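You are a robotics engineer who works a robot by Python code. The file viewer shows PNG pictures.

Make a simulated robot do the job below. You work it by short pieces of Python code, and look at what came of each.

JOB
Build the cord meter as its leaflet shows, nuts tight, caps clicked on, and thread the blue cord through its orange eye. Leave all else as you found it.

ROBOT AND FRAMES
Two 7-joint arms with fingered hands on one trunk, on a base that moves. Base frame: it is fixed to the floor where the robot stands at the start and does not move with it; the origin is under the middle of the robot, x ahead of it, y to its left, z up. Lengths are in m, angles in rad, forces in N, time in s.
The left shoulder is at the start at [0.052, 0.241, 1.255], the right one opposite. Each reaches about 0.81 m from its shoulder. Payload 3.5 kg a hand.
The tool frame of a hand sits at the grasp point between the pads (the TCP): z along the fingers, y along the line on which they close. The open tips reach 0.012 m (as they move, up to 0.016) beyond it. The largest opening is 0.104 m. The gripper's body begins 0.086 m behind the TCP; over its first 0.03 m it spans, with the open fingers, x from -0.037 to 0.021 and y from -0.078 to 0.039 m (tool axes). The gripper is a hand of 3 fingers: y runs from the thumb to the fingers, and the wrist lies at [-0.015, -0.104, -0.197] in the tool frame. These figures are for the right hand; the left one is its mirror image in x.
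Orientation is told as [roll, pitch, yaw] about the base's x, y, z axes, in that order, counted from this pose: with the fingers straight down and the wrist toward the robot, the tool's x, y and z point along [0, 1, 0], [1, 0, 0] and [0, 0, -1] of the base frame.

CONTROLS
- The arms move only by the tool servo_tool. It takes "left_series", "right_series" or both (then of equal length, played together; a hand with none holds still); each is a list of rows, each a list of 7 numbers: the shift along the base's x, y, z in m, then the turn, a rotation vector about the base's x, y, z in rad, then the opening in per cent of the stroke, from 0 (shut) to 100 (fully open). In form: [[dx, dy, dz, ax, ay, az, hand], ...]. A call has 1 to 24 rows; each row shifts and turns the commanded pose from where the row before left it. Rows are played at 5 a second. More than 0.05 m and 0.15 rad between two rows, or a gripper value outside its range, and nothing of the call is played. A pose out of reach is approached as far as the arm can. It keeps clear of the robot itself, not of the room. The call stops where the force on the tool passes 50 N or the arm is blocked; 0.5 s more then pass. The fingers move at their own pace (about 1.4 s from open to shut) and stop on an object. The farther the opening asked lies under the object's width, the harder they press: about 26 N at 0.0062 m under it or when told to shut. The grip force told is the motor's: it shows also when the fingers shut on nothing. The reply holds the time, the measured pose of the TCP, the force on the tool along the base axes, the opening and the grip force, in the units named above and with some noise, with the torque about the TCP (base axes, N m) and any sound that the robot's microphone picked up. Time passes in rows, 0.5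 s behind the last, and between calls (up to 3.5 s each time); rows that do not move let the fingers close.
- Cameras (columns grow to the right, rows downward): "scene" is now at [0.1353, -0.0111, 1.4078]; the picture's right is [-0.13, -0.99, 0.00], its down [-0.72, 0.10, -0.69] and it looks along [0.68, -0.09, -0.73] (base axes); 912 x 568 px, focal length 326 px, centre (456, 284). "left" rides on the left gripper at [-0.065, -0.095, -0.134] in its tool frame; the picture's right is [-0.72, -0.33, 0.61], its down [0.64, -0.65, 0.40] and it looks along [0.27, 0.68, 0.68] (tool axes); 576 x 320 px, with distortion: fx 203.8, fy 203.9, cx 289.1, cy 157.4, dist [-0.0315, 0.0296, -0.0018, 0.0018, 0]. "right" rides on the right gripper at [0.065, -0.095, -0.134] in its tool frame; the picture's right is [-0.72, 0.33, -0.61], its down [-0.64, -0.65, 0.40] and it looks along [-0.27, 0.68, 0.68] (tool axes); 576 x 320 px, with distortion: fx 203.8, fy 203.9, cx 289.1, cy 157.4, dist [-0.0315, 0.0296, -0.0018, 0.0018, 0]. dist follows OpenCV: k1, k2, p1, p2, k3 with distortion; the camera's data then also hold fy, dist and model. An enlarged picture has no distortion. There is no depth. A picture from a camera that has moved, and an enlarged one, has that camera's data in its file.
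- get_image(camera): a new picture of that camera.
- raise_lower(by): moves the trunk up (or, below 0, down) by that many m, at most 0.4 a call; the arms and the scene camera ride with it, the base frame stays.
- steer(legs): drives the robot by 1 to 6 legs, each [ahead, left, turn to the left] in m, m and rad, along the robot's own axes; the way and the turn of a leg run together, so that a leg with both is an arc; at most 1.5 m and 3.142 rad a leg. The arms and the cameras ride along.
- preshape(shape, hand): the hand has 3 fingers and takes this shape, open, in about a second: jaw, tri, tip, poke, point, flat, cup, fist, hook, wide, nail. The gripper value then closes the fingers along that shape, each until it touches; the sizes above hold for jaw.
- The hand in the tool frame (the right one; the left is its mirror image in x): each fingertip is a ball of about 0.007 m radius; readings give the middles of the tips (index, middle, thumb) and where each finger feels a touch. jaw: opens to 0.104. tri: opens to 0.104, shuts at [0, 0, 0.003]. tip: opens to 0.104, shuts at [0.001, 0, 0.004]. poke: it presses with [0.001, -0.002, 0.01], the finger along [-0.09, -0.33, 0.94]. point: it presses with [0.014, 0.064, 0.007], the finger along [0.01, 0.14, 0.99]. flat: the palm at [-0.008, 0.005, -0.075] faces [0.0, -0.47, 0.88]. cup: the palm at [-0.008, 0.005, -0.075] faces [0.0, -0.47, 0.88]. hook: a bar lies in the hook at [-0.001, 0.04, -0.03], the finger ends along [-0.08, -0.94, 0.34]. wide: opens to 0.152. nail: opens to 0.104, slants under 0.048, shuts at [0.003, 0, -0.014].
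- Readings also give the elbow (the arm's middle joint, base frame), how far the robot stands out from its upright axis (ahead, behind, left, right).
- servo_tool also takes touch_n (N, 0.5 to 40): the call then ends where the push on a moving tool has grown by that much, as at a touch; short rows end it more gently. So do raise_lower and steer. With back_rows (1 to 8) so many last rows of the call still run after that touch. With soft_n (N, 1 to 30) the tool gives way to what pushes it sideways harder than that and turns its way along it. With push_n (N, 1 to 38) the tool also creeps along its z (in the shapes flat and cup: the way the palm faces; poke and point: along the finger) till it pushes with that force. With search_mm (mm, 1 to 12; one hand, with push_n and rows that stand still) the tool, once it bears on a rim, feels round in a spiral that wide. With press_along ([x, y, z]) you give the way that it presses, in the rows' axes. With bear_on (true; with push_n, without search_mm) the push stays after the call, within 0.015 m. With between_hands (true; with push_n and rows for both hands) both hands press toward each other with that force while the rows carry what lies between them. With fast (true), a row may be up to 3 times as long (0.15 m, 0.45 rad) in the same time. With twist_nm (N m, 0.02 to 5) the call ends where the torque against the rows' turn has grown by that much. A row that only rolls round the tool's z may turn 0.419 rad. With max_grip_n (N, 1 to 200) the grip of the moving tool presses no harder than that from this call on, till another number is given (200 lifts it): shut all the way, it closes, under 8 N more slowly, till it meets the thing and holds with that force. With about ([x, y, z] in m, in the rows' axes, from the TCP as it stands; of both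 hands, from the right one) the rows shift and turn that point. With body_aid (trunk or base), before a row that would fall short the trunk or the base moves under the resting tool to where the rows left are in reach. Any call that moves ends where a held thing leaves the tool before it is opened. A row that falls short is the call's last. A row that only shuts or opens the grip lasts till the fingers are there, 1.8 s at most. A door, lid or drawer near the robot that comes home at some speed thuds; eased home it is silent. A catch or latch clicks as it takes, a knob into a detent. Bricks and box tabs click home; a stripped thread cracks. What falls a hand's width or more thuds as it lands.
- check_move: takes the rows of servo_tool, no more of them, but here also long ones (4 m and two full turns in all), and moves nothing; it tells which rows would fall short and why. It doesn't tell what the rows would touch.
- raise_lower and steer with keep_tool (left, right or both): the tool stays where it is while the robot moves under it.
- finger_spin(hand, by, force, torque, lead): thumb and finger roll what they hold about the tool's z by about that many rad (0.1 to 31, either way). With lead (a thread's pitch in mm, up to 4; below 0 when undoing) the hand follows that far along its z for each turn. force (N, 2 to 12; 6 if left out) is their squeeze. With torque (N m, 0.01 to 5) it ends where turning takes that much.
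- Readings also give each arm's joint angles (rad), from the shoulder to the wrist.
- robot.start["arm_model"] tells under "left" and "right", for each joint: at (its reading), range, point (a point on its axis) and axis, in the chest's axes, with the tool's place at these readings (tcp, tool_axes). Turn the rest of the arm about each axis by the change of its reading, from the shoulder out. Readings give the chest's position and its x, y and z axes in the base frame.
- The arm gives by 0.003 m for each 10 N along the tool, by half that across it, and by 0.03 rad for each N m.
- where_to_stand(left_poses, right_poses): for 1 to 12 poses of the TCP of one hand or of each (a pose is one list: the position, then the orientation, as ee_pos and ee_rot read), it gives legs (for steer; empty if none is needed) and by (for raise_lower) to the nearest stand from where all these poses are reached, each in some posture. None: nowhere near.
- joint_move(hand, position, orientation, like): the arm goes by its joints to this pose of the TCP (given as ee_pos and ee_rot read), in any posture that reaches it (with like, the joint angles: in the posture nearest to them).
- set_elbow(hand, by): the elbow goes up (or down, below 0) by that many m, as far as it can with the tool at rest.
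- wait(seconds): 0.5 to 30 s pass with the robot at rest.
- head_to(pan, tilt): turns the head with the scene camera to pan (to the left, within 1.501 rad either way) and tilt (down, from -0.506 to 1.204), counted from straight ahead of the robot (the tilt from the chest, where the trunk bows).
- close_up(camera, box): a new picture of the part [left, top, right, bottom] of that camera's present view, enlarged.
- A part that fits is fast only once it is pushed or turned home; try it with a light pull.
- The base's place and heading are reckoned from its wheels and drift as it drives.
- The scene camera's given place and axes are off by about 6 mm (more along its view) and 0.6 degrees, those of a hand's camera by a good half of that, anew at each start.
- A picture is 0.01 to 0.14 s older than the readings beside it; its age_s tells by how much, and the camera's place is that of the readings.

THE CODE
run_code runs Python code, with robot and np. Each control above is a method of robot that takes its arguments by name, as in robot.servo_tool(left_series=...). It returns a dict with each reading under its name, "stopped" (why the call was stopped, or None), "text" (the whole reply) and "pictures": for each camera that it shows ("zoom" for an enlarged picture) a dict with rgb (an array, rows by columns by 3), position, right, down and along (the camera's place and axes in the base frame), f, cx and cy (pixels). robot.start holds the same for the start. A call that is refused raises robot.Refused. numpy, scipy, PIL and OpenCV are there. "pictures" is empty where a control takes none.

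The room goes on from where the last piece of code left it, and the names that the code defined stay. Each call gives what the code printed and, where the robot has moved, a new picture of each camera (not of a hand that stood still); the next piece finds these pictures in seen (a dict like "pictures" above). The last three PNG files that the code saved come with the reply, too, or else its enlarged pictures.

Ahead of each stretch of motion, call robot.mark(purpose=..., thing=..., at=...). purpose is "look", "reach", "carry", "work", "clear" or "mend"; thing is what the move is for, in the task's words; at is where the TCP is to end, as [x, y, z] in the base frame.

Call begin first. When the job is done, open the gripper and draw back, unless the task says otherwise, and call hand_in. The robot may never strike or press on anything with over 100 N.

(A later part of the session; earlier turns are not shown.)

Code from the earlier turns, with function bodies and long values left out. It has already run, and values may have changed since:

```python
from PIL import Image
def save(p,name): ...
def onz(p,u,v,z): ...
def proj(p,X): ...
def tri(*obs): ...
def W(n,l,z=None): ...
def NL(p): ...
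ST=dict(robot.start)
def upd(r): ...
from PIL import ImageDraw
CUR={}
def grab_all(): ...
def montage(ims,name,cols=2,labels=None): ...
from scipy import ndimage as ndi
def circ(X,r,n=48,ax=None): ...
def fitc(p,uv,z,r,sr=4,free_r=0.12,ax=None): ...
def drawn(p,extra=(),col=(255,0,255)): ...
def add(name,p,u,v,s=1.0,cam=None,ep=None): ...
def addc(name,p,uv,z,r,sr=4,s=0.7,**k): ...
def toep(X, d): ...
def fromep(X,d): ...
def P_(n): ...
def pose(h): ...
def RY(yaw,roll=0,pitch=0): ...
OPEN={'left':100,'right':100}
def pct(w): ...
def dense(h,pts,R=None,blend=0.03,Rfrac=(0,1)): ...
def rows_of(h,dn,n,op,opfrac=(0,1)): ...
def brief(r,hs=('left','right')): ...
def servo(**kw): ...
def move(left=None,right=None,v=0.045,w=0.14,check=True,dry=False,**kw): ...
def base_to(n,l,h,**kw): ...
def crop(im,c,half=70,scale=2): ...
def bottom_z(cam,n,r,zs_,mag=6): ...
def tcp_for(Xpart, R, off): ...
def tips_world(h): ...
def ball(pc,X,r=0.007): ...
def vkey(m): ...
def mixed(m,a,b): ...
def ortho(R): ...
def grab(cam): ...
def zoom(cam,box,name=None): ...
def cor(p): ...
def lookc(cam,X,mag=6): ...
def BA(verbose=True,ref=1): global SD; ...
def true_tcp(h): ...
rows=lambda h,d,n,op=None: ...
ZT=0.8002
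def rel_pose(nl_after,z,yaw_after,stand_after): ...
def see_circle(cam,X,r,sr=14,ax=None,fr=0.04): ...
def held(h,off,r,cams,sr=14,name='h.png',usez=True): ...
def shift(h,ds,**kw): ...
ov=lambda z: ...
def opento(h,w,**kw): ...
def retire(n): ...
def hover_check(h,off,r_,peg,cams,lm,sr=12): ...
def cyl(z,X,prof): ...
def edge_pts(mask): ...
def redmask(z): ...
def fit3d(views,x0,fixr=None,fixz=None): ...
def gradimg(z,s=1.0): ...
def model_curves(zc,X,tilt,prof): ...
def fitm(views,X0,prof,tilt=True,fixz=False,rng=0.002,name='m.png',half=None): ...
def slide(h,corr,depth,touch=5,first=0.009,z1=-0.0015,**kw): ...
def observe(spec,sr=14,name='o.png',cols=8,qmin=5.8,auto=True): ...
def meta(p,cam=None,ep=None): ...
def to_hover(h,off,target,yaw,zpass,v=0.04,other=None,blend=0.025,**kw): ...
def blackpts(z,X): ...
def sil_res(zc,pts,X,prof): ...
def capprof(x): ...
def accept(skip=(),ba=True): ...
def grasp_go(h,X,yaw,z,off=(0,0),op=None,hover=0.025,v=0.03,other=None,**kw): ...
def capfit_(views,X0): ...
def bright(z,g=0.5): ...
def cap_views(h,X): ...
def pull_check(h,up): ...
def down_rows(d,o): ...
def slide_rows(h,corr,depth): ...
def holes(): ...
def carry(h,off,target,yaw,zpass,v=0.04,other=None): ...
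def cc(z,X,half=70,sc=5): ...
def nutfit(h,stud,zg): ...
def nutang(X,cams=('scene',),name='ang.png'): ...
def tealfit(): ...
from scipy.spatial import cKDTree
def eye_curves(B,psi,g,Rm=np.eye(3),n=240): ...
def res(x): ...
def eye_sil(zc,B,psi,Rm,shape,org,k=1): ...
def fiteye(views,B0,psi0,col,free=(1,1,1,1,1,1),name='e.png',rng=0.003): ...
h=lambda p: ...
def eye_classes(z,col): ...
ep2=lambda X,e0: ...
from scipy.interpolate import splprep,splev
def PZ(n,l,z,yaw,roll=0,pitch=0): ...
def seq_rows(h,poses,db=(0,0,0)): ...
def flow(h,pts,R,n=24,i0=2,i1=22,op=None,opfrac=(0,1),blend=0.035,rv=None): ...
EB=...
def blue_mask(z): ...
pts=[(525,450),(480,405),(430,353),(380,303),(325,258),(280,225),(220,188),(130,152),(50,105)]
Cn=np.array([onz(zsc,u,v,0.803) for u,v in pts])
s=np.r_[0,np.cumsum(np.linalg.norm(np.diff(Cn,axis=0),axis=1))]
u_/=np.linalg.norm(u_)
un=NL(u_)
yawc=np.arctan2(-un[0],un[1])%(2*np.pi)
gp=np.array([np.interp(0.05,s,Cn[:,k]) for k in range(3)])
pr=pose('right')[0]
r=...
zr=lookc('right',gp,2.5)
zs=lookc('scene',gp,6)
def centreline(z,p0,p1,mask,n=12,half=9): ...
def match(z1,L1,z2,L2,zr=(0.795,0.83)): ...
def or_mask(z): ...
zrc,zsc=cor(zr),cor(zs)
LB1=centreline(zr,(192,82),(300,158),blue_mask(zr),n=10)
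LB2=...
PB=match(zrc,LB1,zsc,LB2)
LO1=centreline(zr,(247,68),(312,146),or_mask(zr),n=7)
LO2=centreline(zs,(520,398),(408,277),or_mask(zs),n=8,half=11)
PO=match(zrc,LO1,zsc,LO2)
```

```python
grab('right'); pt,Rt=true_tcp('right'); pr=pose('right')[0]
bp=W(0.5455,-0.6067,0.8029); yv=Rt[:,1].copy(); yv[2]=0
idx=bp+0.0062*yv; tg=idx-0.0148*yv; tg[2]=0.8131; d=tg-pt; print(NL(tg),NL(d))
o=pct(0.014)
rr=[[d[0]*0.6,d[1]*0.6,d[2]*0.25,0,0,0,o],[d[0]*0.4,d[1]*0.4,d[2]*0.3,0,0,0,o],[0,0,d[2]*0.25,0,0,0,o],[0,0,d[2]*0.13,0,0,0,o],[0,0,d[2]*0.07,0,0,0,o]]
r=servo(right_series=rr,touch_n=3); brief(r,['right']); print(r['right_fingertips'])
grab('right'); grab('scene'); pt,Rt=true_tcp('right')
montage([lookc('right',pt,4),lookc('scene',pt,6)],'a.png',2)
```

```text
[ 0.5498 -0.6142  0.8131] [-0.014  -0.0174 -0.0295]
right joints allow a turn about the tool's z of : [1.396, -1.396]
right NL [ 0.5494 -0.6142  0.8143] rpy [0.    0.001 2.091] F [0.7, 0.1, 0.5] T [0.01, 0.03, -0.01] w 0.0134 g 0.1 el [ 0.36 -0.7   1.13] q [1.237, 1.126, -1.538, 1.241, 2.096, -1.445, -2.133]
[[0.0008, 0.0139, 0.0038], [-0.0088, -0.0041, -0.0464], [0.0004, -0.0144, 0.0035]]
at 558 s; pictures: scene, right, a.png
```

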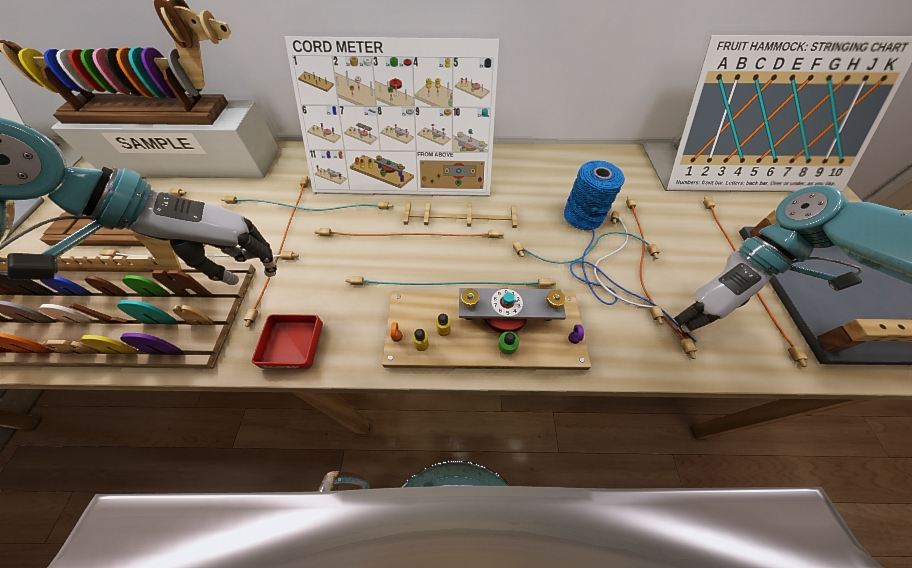

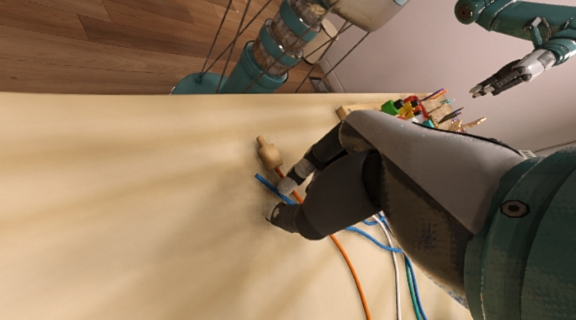

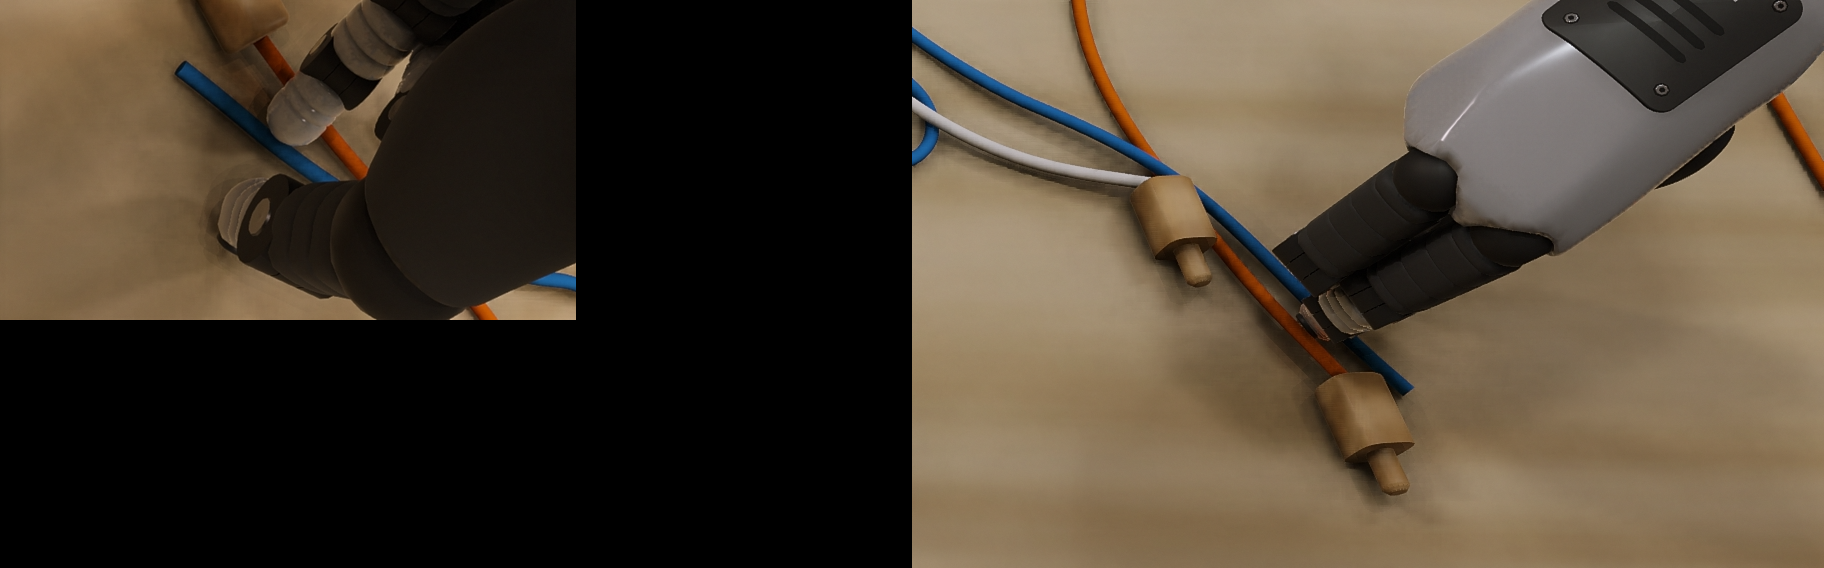

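```python
o=OPEN['right']
D=[W(0.002,-0.003,-0.0012),W(0.004,-0.006,-0.0005),W(0.0055,-0.007,0),W(0.0055,-0.005,0),W(0.003,-0.002,0)]
rr=[[*map(float,d),0,0,0.08,o] for d in D]
r=servo(right_series=rr,touch_n=5); brief(r,['right'])
grab('right'); grab('scene'); pt,Rt=true_tcp('right')
zr=lookc('right',pt,3); zs=lookc('scene',pt,6)
montage([zr,zs],'a.png',2)
```

```text
right_touch : [[0.0036, 0.0163, 0.0126], None, None]
right joints allow a turn about the tool's z of : [1.92, -0.698]
right NL [ 0.5697 -0.6368  0.8115] rpy [-0.004  0.     2.483] F [-0.1, -0.1, 2.5] T [0.02, 0.04, 0.0] w 0.0166 g 0.1 el [ 0.4  -0.67  1.12] q [1.288, 0.948, -1.552, 0.976, 1.946, -1.688, -2.512]
at 560 s; pictures: scene, right, a.png
```

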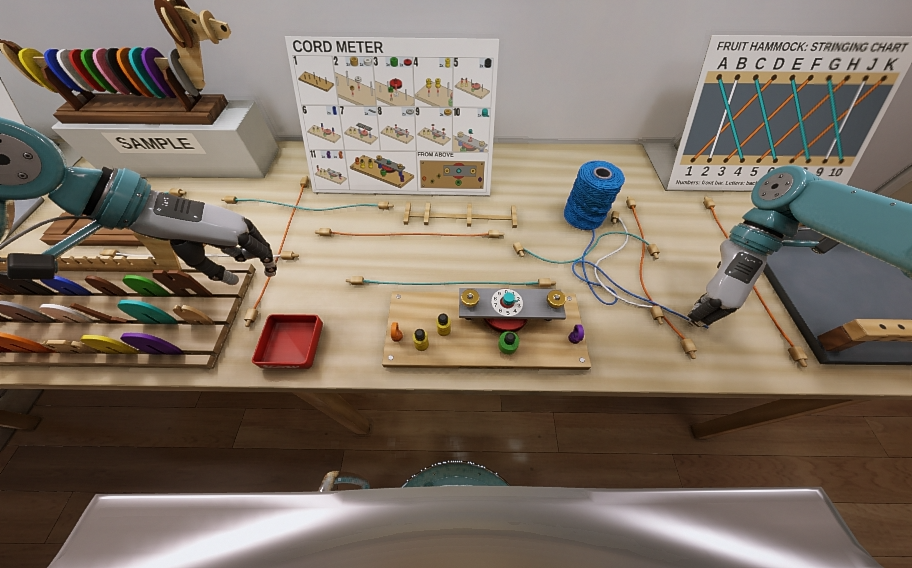

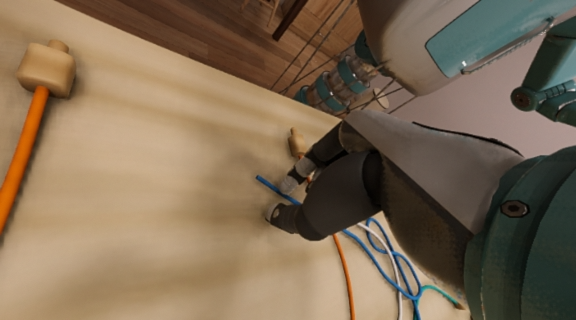

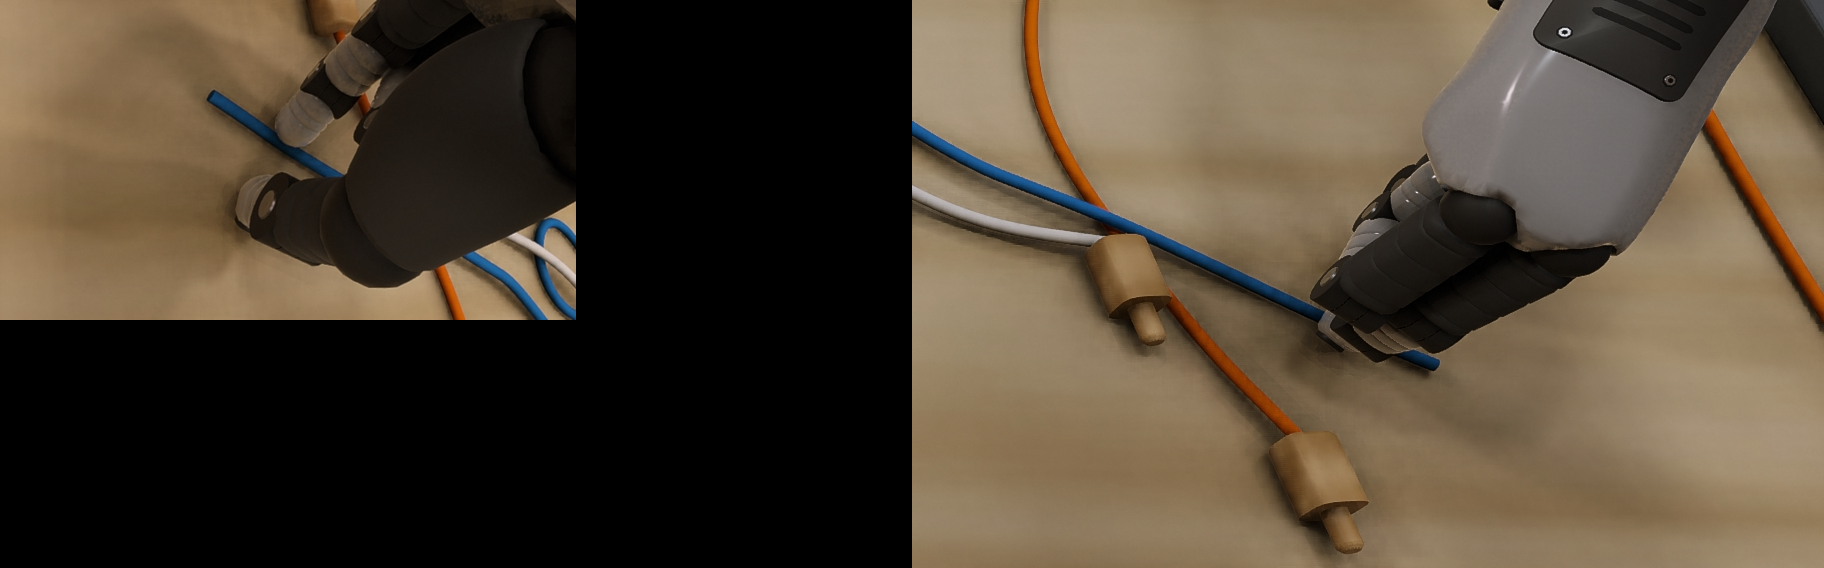

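```python
zrc,zsc=cor(zr),cor(zs)
Tt,e=tri((zrc,211,95),(zsc,524,365)); print('tip',NL(Tt),e)
LB1=centreline(zr,(214,97),(335,173),blue_mask(zr),n=10,half=8); LB2=np.vstack([centreline(zs,(520,363),(495,353),blue_mask(zs),n=2,half=9),centreline(zs,(398,312),(200,220),blue_mask(zs),n=8,half=10)])
PB=match(zrc,LB1,zsc,LB2); print(np.array([NL(p) for p in PB]).round(4))
print('crossing',NL(onz(zsc,198,220,0.806)),'white plug corner',NL(onz(zsc,255,295,0.805)))
print([NL(onz(zsc,u,v,0.802))[:2].round(4).tolist() for u,v in[(330,380),(265,300),(180,192)]])
print(NL(pt),[ (Rt.T@(p-pt)).round(4).tolist() for p in PB[[0,-1]]], Rt.T@(onz(zsc,198,220,0.806)-pt))
```

```text
tip [ 0.5477 -0.6545  0.8025] [0.0002, 0.0002]
[[ 0.5484 -0.6533  0.8023]
 [ 0.5508 -0.6488  0.8018]
 [ 0.5534 -0.6443  0.8015]
 [ 0.5561 -0.6399  0.8014]
 [ 0.5589 -0.6355  0.8014]
 [ 0.5621 -0.6312  0.801 ]
 [ 0.5648 -0.6266  0.8015]
 [ 0.5675 -0.622   0.8021]
 [ 0.5703 -0.6173  0.8024]
 [ 0.5729 -0.6124  0.8032]]
crossing [ 0.5961 -0.5713  0.806 ] white plug corner [ 0.5703 -0.5805  0.805 ]
[[0.5433, -0.5949], [0.5702, -0.5851], [0.6086, -0.5719]]
[ 0.5698 -0.6373  0.8122] [[0.0258, 0.0072, 0.0098], [-0.0216, 0.0129, 0.0091]] [-0.0683  0.0197  0.0065]
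at 560 s; pictures: none, as the robot has not moved
```

```python
tg=W(0.5795,-0.6035,0.8135); d=tg-pt; d[2]=0; o=pct(0.014)
rr=[[d[0]*0.2,d[1]*0.2,0.0025,0,0,0.03,o],[d[0]*0.35,d[1]*0.35,0,0,0,0.05,o],[d[0]*0.3,d[1]*0.3,0,0,0,0.04,o],[d[0]*0.15,d[1]*0.15,-0.001,0,0,0.02,o]]
r=servo(right_series=rr,touch_n=4); brief(r,['right']); print(r['right_fingertips'])
grab('right'); grab('scene'); pt,Rt=true_tcp('right'); print(NL(pt))
zr=lookc('right',pt+Rt@[0.02,0,0.008],3); zs=lookc('scene',pt,6)
montage([zr,zs],'a.png',2)
```

```text
right joints allow a turn about the tool's z of : [1.92, -0.698]
right NL [ 0.5799 -0.6043  0.8142] rpy [0.003 0.003 2.627] F [0.2, -0.3, 0.6] T [-0.01, 0.02, 0.03] w 0.0164 g 0.0 el [ 0.42 -0.65  1.11] q [1.307, 0.881, -1.555, 1.035, 1.888, -1.71, -2.51]
[[0.0009, 0.0127, 0.0037], [-0.0096, -0.0028, -0.0478], [-0.0005, -0.0154, 0.0026]]
[ 0.58   -0.6039  0.8148]
at 562 s; pictures: scene, right, a.png
```

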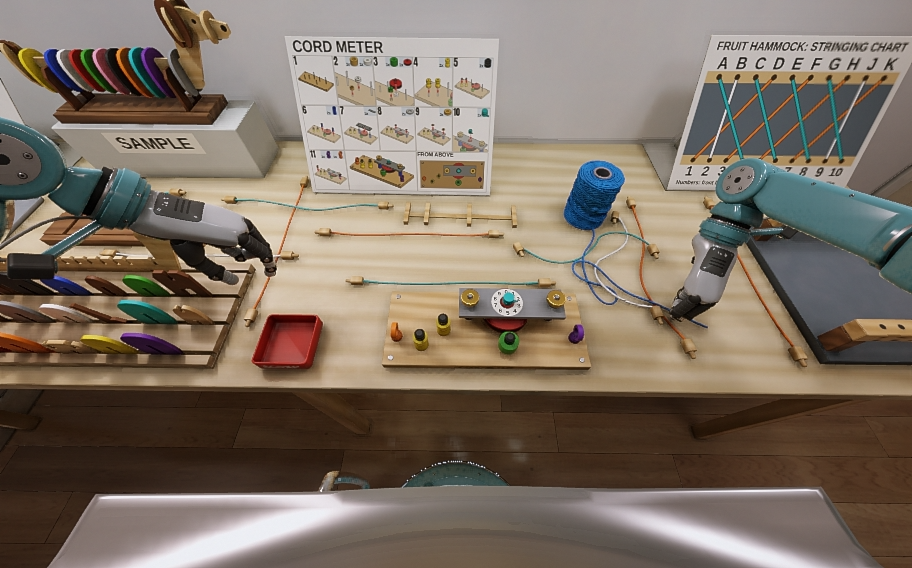

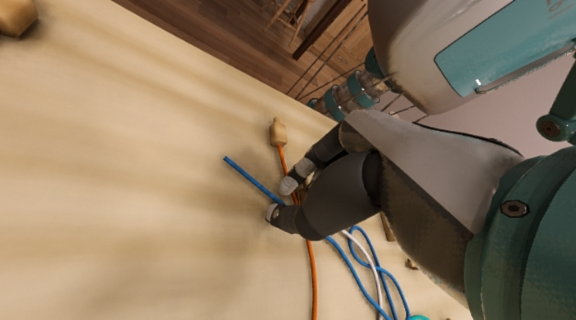

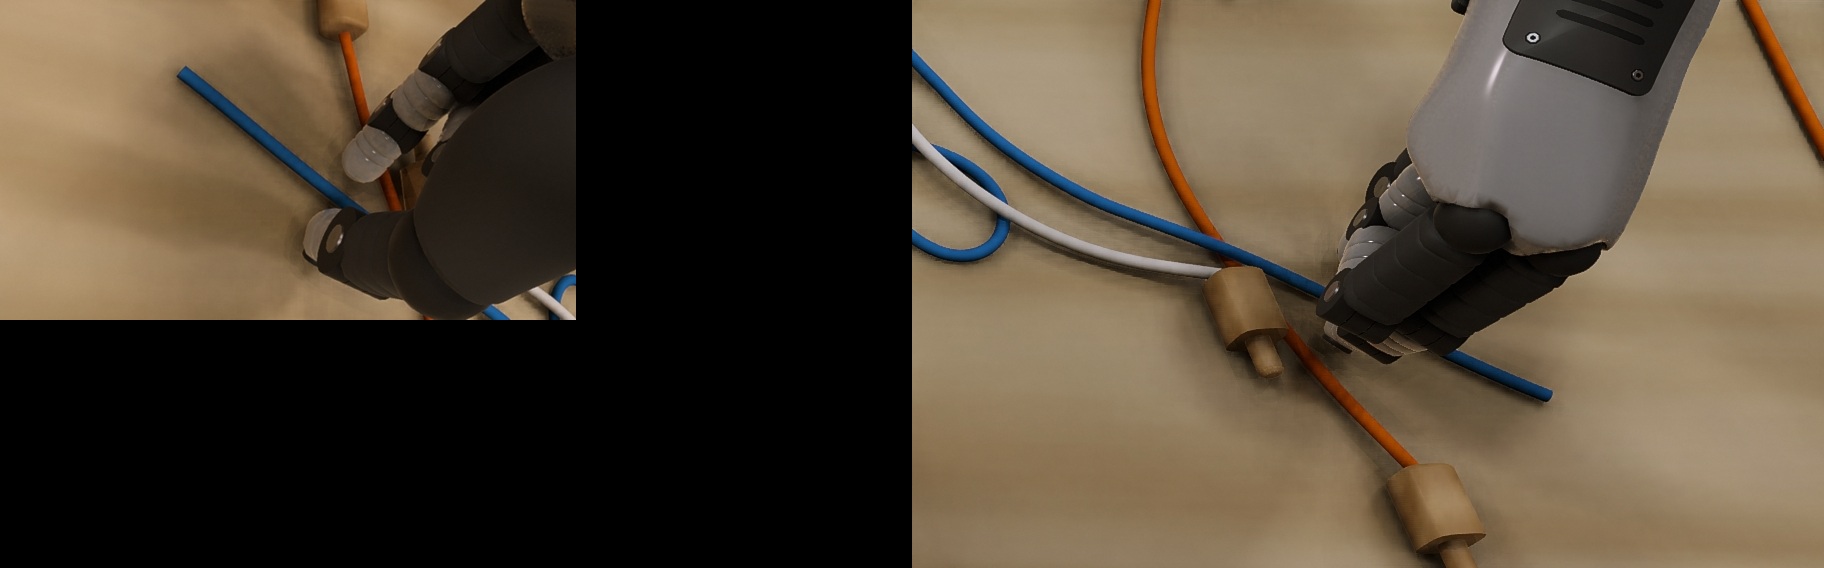

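```python
o=OPEN['right']
r=servo(right_series=[[0,0,-0.0015,0,0,0,o],[0,0,0,0,0,0,o],[0,0,0,0,0,0,0]],push_n=1.5,max_grip_n=4); brief(r,['right']); print(r['right_fingertips'])
grab('right'); grab('scene'); pt,Rt=true_tcp('right'); print(NL(pt))
zr=lookc('right',pt+Rt@[0.02,0,0.008],4); zs=lookc('scene',pt,6)
montage([zr,zs],'a.png',2)
```

```text
left_mean force : [-0.01, 0.05, 0.01]
right_mean force : [-0.43, 0.29, 2.53]
right joints allow a turn about the tool's z of : [1.92, -0.698]
right NL [ 0.5794 -0.6031  0.8131] rpy [0.003 0.003 2.627] F [-0.8, -1.8, 3.0] T [-0.02, 0.02, -0.01] w 0.0 g 3.7 el [ 0.42 -0.66  1.11] q [1.306, 0.885, -1.553, 1.04, 1.888, -1.71, -2.508]
[[0.0015, 0.0022, 0.0029], [-0.0096, -0.0028, -0.0478], [0.0005, -0.006, 0.0054]]
[ 0.579  -0.6026  0.8141]
at 564 s; pictures: scene, right, a.png
```

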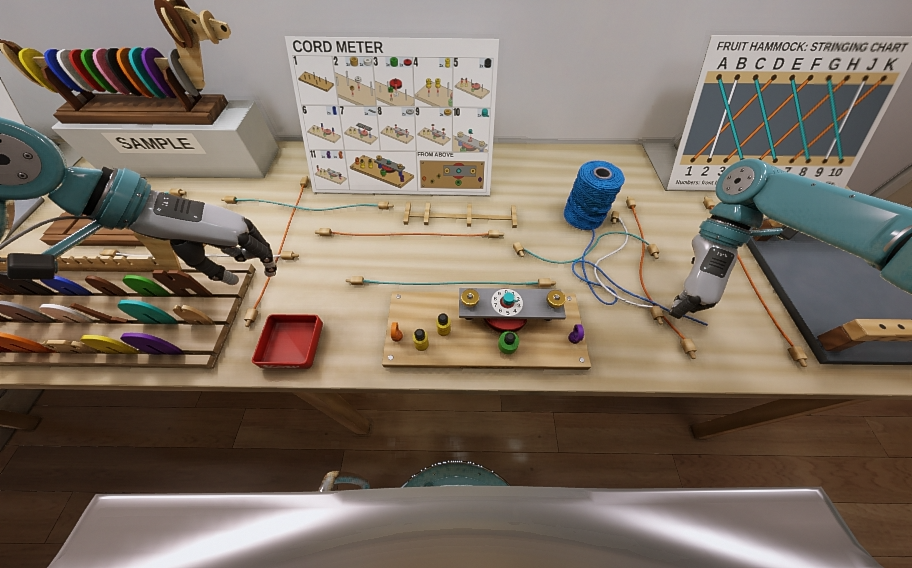

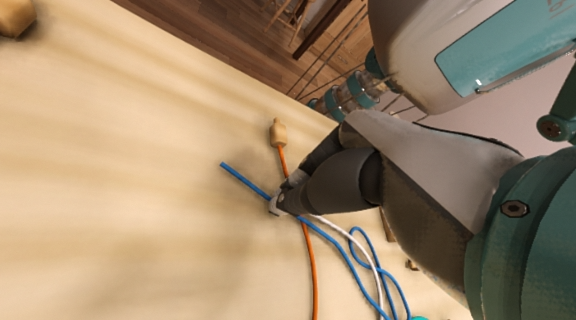

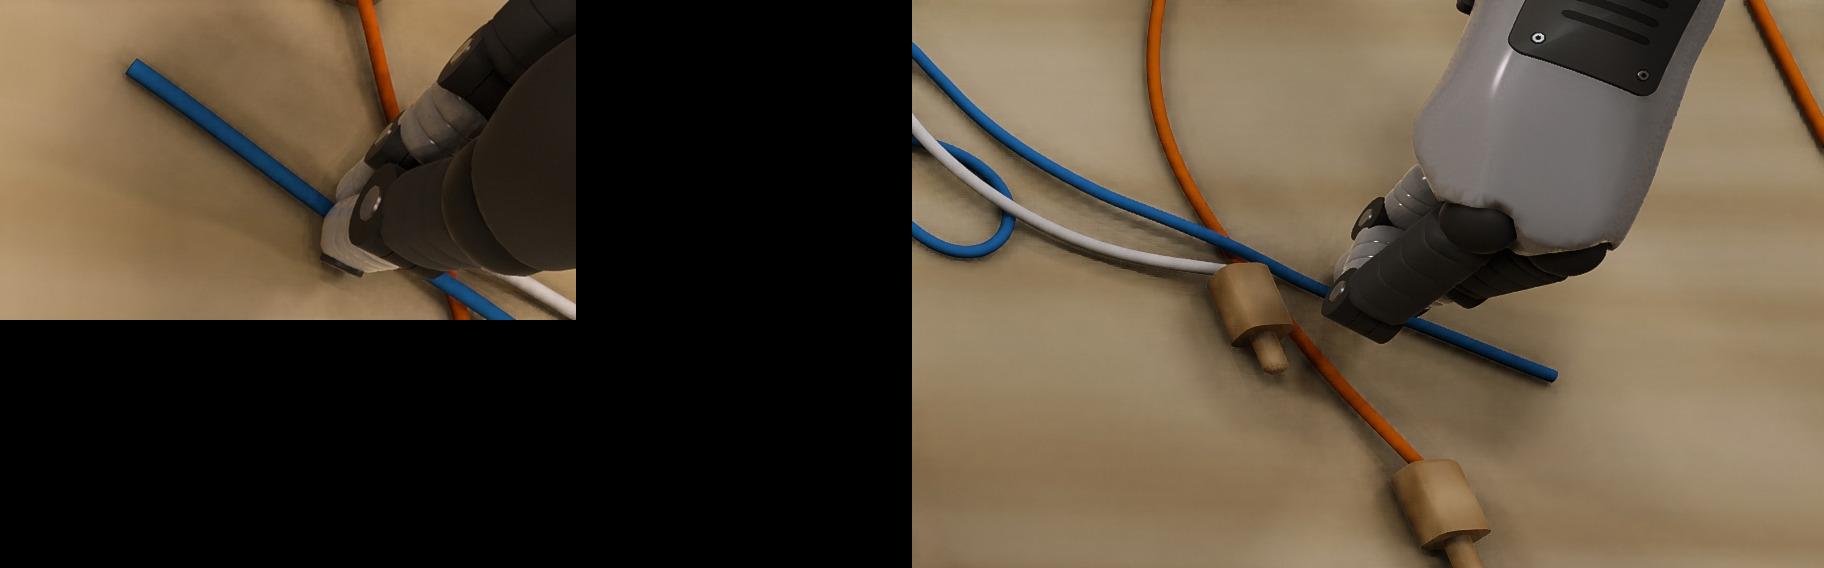

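```python
robot.mark(purpose='carry',thing='free end of the blue cord to the orange eye',at=list(map(float,EB+[0,0,0.024])))
r=servo(right_series=[[0,0,0.004,0,0,0,0],[0,0,0.008,0,0,0,0],[0,0,0.01,0,0,0,0],[0,0,0.01,0,0,0,0]]); brief(r,['right']); print(r['right_fingertips'])
grab('right'); grab('scene'); pt,Rt=true_tcp('right'); print(NL(pt))
zr=lookc('right',pt+Rt@[0.02,0,0.008],3); zs=lookc('scene',pt,5)
montage([zr,zs],'a.png',2)
```

```text
right joints allow a turn about the tool's z of : [1.92, -0.873]
right NL [ 0.579  -0.6033  0.8431] rpy [0.003 0.003 2.627] F [0.2, -0.1, -0.3] T [-0.02, 0.01, -0.02] w 0.0 g 3.5 el [ 0.41 -0.67  1.13] q [1.349, 0.93, -1.527, 1.121, 1.894, -1.761, -2.452]
[[0.0018, 0.0035, 0.0037], [-0.0087, -0.0029, -0.05], [0.0003, -0.0045, 0.0031]]
[ 0.5795 -0.6033  0.8441]
at 565 s; pictures: scene, right, a.png
```

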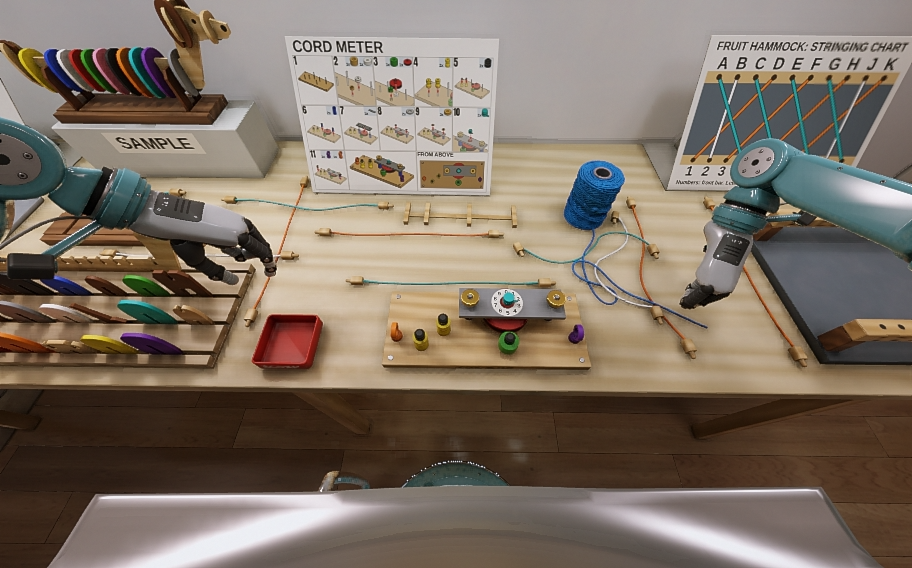

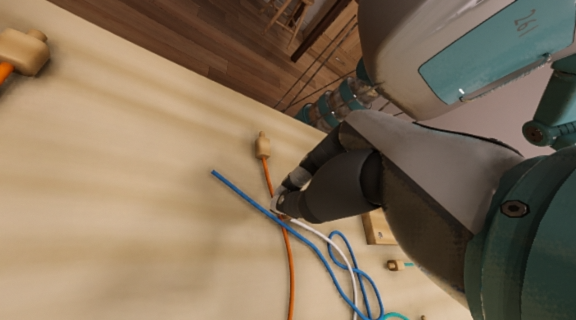

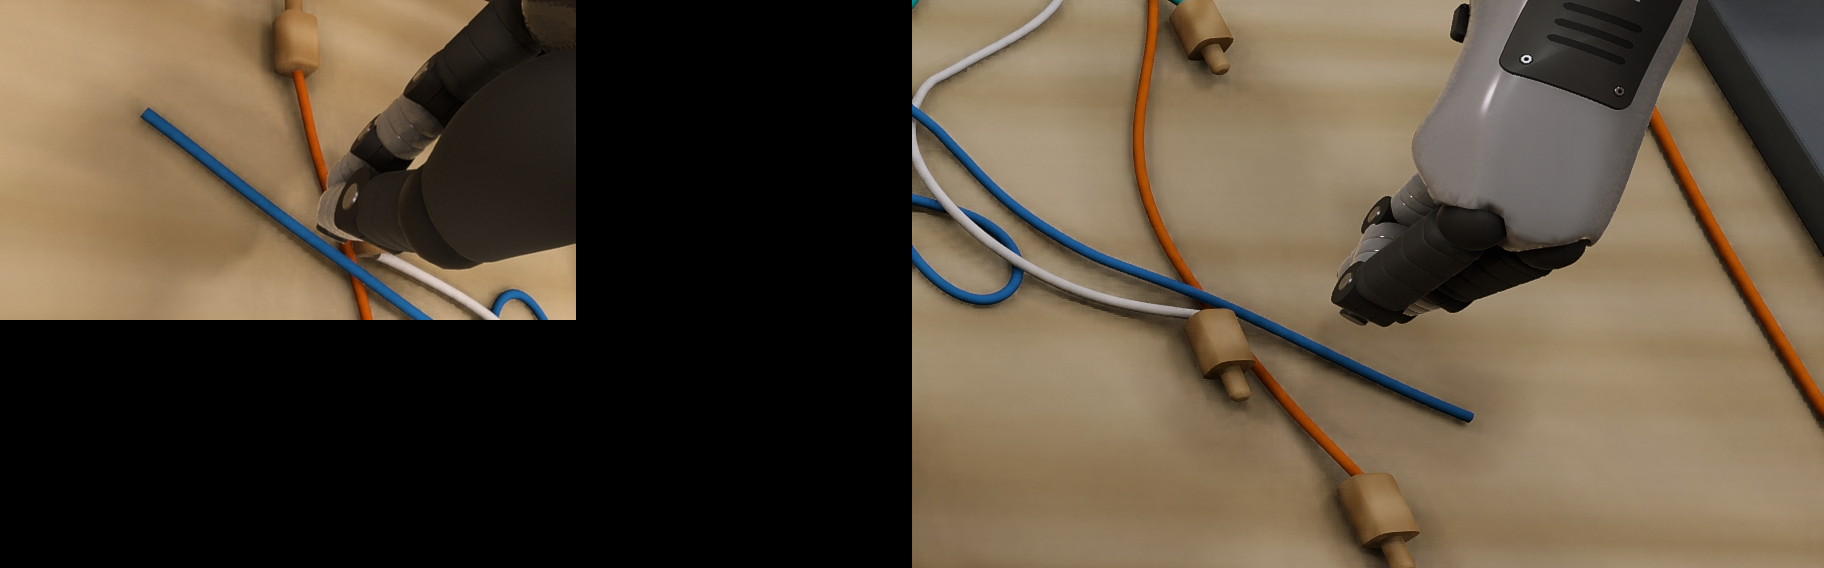

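```python
grab('left'); pl,Rl=pose('left')
z1=lookc('scene',pl+[0,0,0.01],6); crop(Image.fromarray(z1['rgb']),(456,284),200,2).save('a.png')
z2=lookc('right',pt,6); Image.fromarray(z2['rgb']).resize((1152,640),Image.LANCZOS).save('b.png')
z3=lookc('left',pt,6); crop(Image.fromarray(z3['rgb']),(288,160),80,5).save('c.png')
print(ST['left_fingertips'],[proj(cor(z1),pl+Rl@np.array(f)) for f in ST['left_fingertips']], z1['f']/np.dot(pl-cor(z1)['position'],cor(z1)['along'])/1000)
```

```text
[[0.0001, 0.024, 0.0042], [0.0097, -0.0029, -0.0485], [-0.0002, -0.025, 0.0016]] [array([594.832 , 295.5702]), array([349.6928, 147.5969]), array([368.9198, 337.9478])] 4.260396671731362
at 565 s; pictures: a.png, b.png, c.png
```

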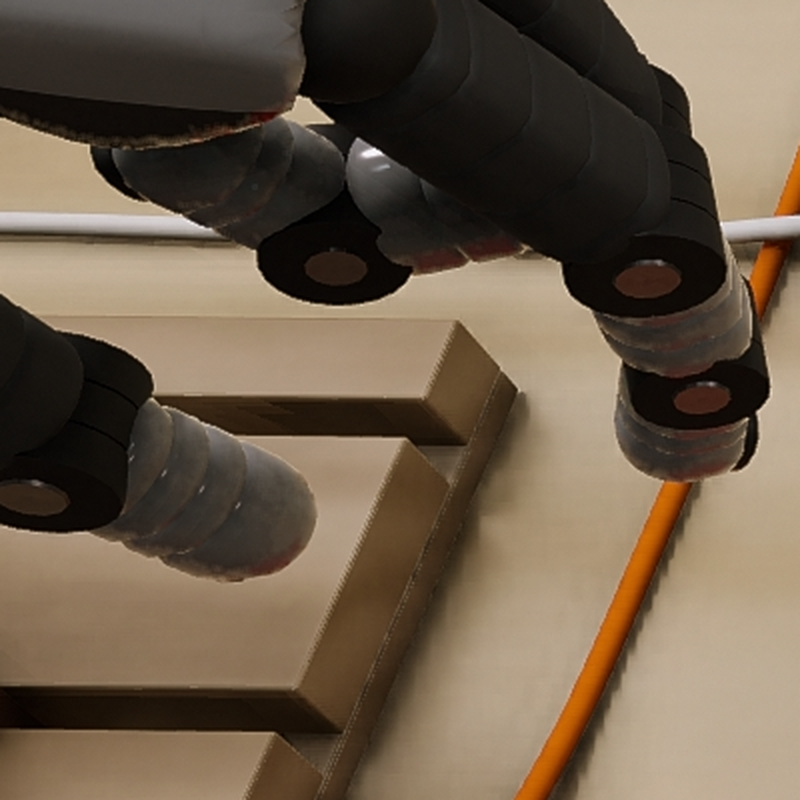

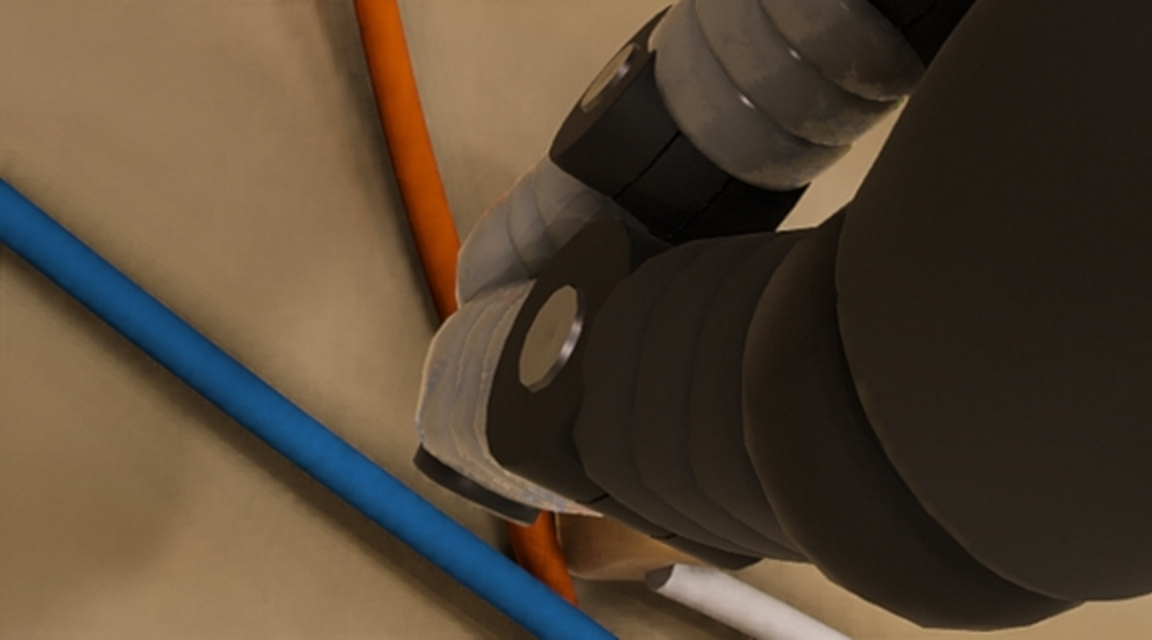

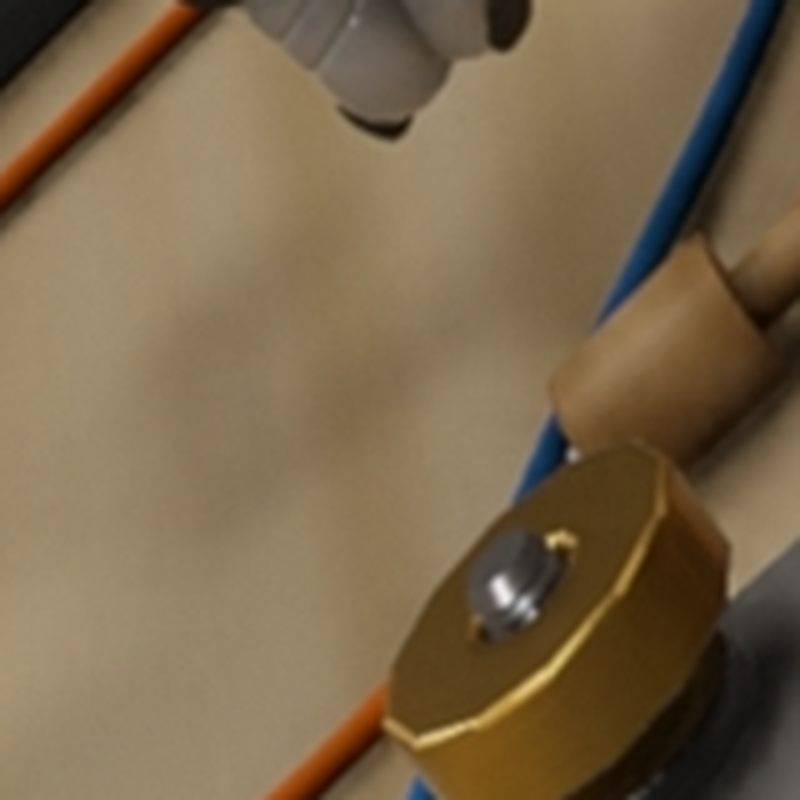

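```python
z3c=cor(z3); uv=proj(z3c,pt); print(uv, z3['f']/np.dot(pt-z3c['position'],z3c['along'])/1000)
im=Image.fromarray(z3['rgb']); I=crop(im,uv+[0,-10],60,8); dr=ImageDraw.Draw(I)
for f in ST['right_fingertips']:
    q=(proj(z3c,pt+Rt@np.array(f))-(np.round(uv+[0,-10])-60)+0.5)*8; dr.ellipse((q[0]-3,q[1]-3,q[0]+3,q[1]+3),fill=(0,255,255))
for dz in(0,0.02):
    q=(proj(z3c,pt+[0,0,-0.013-dz*0])-(np.round(uv+[0,-10])-60)+0.5)*8
a_=(proj(z3c,pt+Rt@[0,-0.02,0.013])-(np.round(uv+[0,-10])-60)+0.5)*8; b_=(proj(z3c,pt+Rt@[0,0.02,0.013])-(np.round(uv+[0,-10])-60)+0.5)*8; dr.line((*a_,*b_),fill=(255,0,255))
I.save('c.png'); print(Rt.T@(pt-z3c['position'])/np.linalg.norm(pt-z3c['position']))
```

```text
[287.8136  77.1762] 1.844253606294802
[ 0.7572 -0.576   0.3078]
at 565 s; pictures: c.png
```

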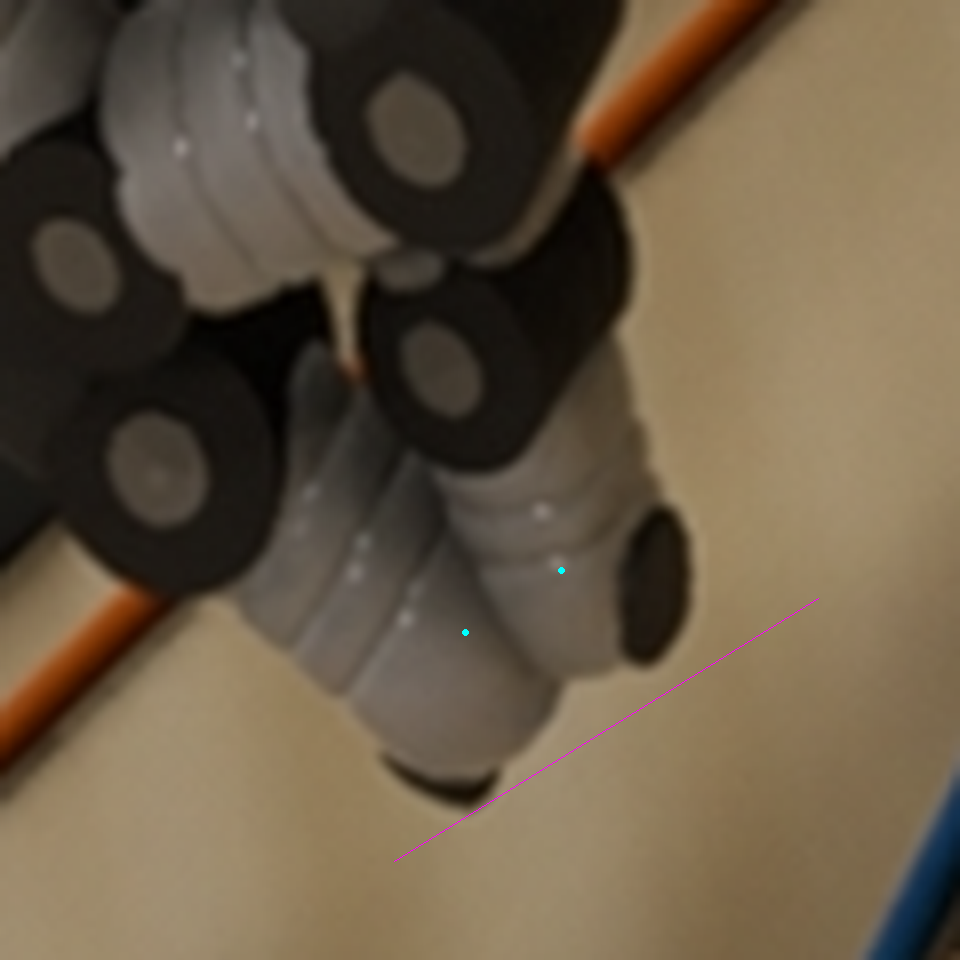

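```python
zsc=cor(zs)
Op=[(440,465),(390,415),(345,365),(290,297),(262,255),(238,205),(227,150),(232,80),(241,10)]
Ow=np.array([onz(zsc,u,v,0.8022) for u,v in Op]); print(np.array([NL(p)[:2] for p in Ow]).round(4).tolist())
Bp=[(558,417,.802),(480,383,.803),(400,346,.8045),(330,314,.8055),(293,298,.806),(230,273,.805),(160,247,.803),(100,205,.803),(50,152,.804),(5,112,.806)]
Bw=np.array([onz(zsc,*b) for b in Bp]); print(np.array([NL(p)[:2] for p in Bw]).round(4).tolist())
print('white plug',[NL(onz(zsc,u,v,0.807))[:2].round(4).tolist() for u,v in[(275,315),(322,312),(340,362),(292,375)]])
ORIG=dict(white_plug=(0.575,-0.572))
```

```text
[[0.5299, -0.603], [0.5494, -0.5925], [0.5696, -0.5835], [0.5983, -0.5731], [0.6168, -0.5686], [0.6396, -0.5668], [0.6657, -0.5708], [0.7006, -0.5841], [0.7376, -0.5998]]
[[0.5482, -0.6529], [0.5615, -0.6295], [0.5761, -0.6049], [0.5891, -0.5832], [0.5957, -0.5714], [0.6073, -0.552], [0.6202, -0.5302], [0.6395, -0.5125], [0.664, -0.4989], [0.6823, -0.4848]]
white plug [[0.588, -0.5616], [0.5891, -0.5794], [0.5684, -0.5787], [0.5633, -0.5594]]
at 565 s; pictures: none, as the robot has not moved
```

```python
robot.mark(purpose='mend',thing='free end of the blue cord',at=list(map(float,W(0.629,-0.582,0.8135))))
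grab('right'); pt,Rt=true_tcp('right'); print(NL(pt))
o=pct(0.014); d=W(0.5785,-0.6033,0.8138)-pt
rr=[[0,0,-0.003,0,0,0,o],[d[0],d[1],-0.009,0,0,0,o],[0,0,-0.009,0,0,0,o],[0,0,d[2]+0.021+0.003,0,0,0,o],[0,0,-0.003,0,0,0,o]]
D=W(0.6355,-0.5835,0)-W(0.5785,-0.6033,0)
for f in(0.1,0.2,0.25,0.25,0.15,0.05): rr.append([D[0]*f,D[1]*f,0,0,0,0.3*f,o])
r=servo(right_series=rr,touch_n=5); brief(r,['right']); print(r['right_fingertips'])
grab('right'); grab('scene'); pt,Rt=true_tcp('right'); print(NL(pt))
zr=lookc('right',pt+Rt@[0.02,0,0.008],2.5); zs=lookc('scene',pt,5)
montage([zr,zs],'a.png',2)
```

```text
[ 0.5795 -0.6033  0.8441]
right joints allow a turn about the tool's z of : [2.269, -0.175]
right NL [ 0.6348 -0.5842  0.815 ] rpy [-0.007  0.004  2.924] F [0.3, -0.2, 0.8] T [-0.03, -0.01, -0.03] w 0.0138 g 0.1 el [ 0.48 -0.58  1.1 ] q [1.36, 0.559, -1.573, 0.6, 1.724, -1.847, -2.883]
[[0.0, 0.0143, 0.0039], [-0.0089, -0.0021, -0.0474], [-0.0002, -0.0154, 0.0027]]
[ 0.6352 -0.5847  0.8156]
at 569 s; pictures: scene, right, a.png
```

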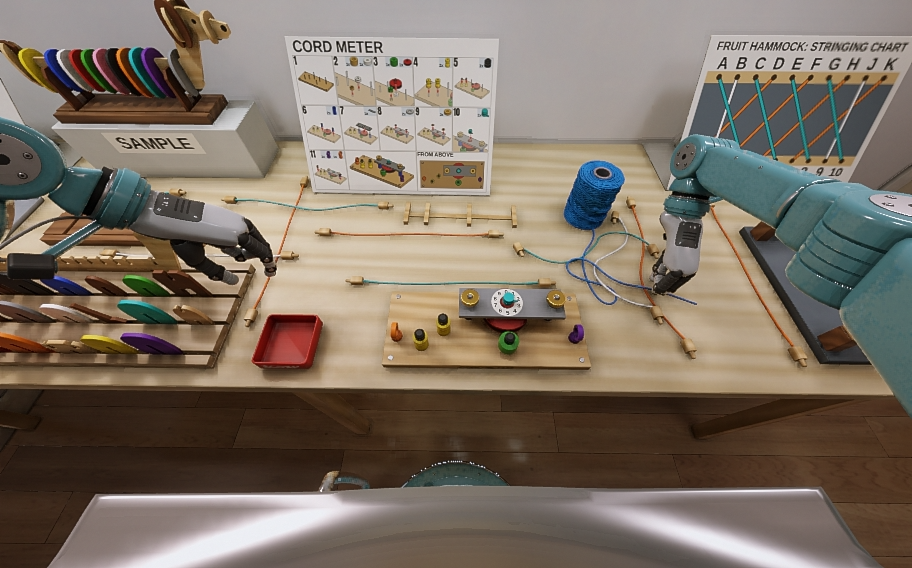

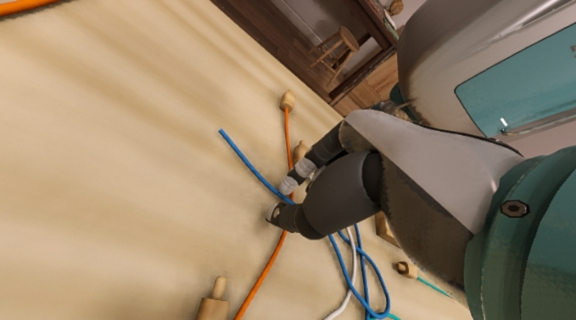

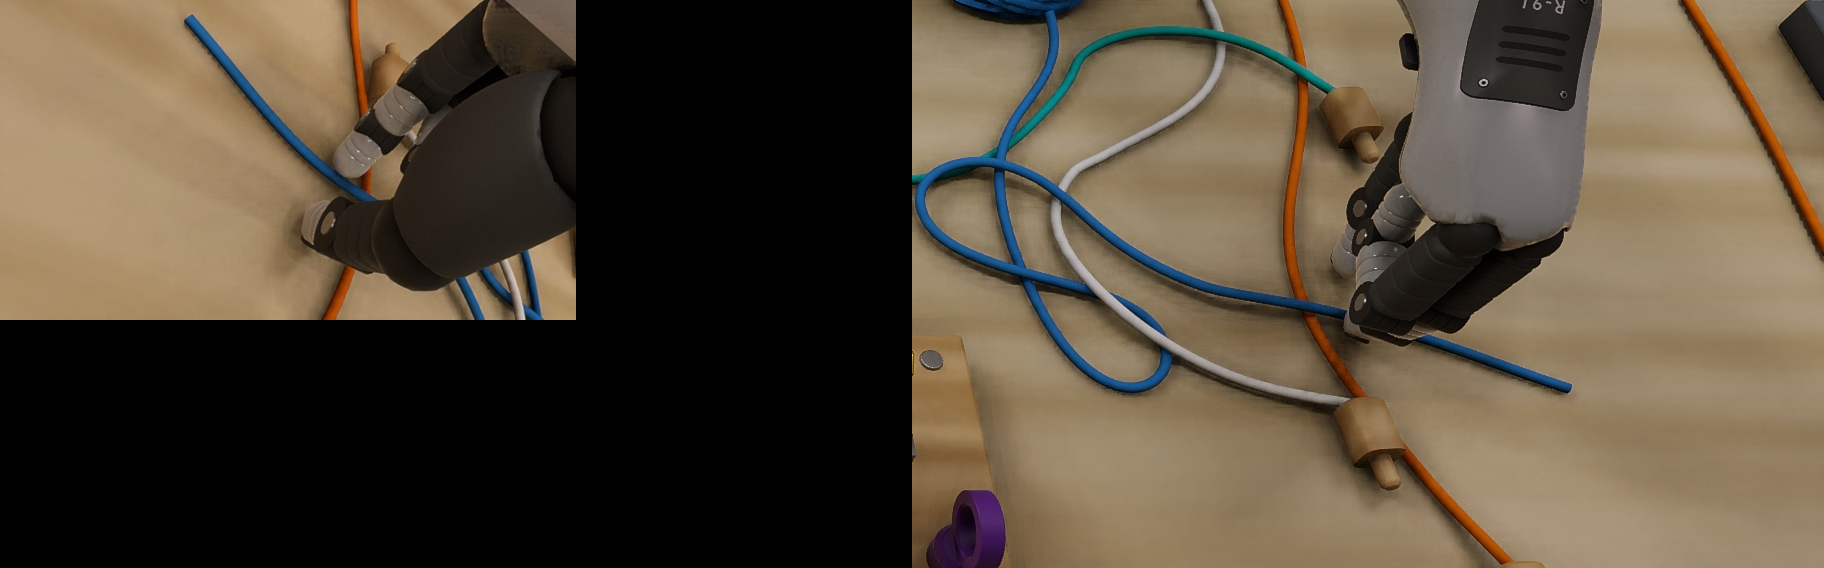

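```python
zr6=lookc('right',pt+Rt@[0.004,0.006,0.008],6); Image.fromarray(zr6['rgb']).resize((1152,640),Image.LANCZOS).save('a.png')
zrc,zsc=cor(zr),cor(zs)
Tt,e=tri((zrc,190,19),(zsc,656,388)); print('tip',NL(Tt),e)
Xc,e=tri((zrc,366,197),(zsc,392,306)); print('crossing',NL(Xc),e,'tool',Rt.T@(Xc-pt))
LB1=np.vstack([centreline(zr,(195,26),(270,118),blue_mask(zr),n=5,half=9),centreline(zr,(285,136),(335,178),blue_mask(zr),n=4,half=8),centreline(zr,(348,186),(362,195),blue_mask(zr),n=2,half=7)])
LB2=np.vstack([centreline(zs,(650,385),(520,341),blue_mask(zs),n=6,half=9),centreline(zs,(425,312),(330,296),blue_mask(zs),n=5,half=9)])
PB=match(zrc,LB1,zsc,LB2)
for p in PB: print(NL(p).round(4),(Rt.T@(p-pt)).round(4))
print('orange',[(Rt.T@(onz(zsc,u,v,0.8022)-pt)).round(4).tolist() for u,v in[(422,358),(405,332),(385,285),(377,245),(378,200)]])
```

```text
tip [ 0.5965 -0.6536  0.8024] [0.0, 0.0]
crossing [ 0.6305 -0.5661  0.8046] [0.0023, 0.0023] tool [-0.0171  0.0086  0.0111]
[ 0.5978 -0.651   0.8023] [0.0729 0.0222 0.0128]
[ 0.6023 -0.6418  0.8024] [0.0629 0.0198 0.0128]
[ 0.607  -0.6325  0.8024] [0.0528 0.0173 0.0129]
[ 0.6116 -0.623   0.8024] [0.0426 0.0148 0.0129]
[ 0.6162 -0.6134  0.8025] [0.0321 0.0124 0.0129]
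[ 0.6195 -0.6057  0.8026] [0.0239 0.0108 0.0129]
[ 0.6224 -0.5982  0.8029] [0.016  0.0096 0.0126]
[ 0.625  -0.5906  0.8036] [0.008  0.0087 0.012 ]
[ 0.6272 -0.5826  0.8044] [-0.0003  0.0083  0.0112]
[ 0.6286 -0.577   0.8051] [-0.006   0.0082  0.0105]
[ 0.63   -0.5708  0.806 ] [-0.0125  0.0082  0.0097]
orange [[-0.0089, 0.0275, 0.0134], [-0.014, 0.0167, 0.0135], [-0.0194, -0.0042, 0.0136], [-0.0206, -0.0234, 0.0137], [-0.0181, -0.0465, 0.0138]]
at 569 s; pictures: a.png
```

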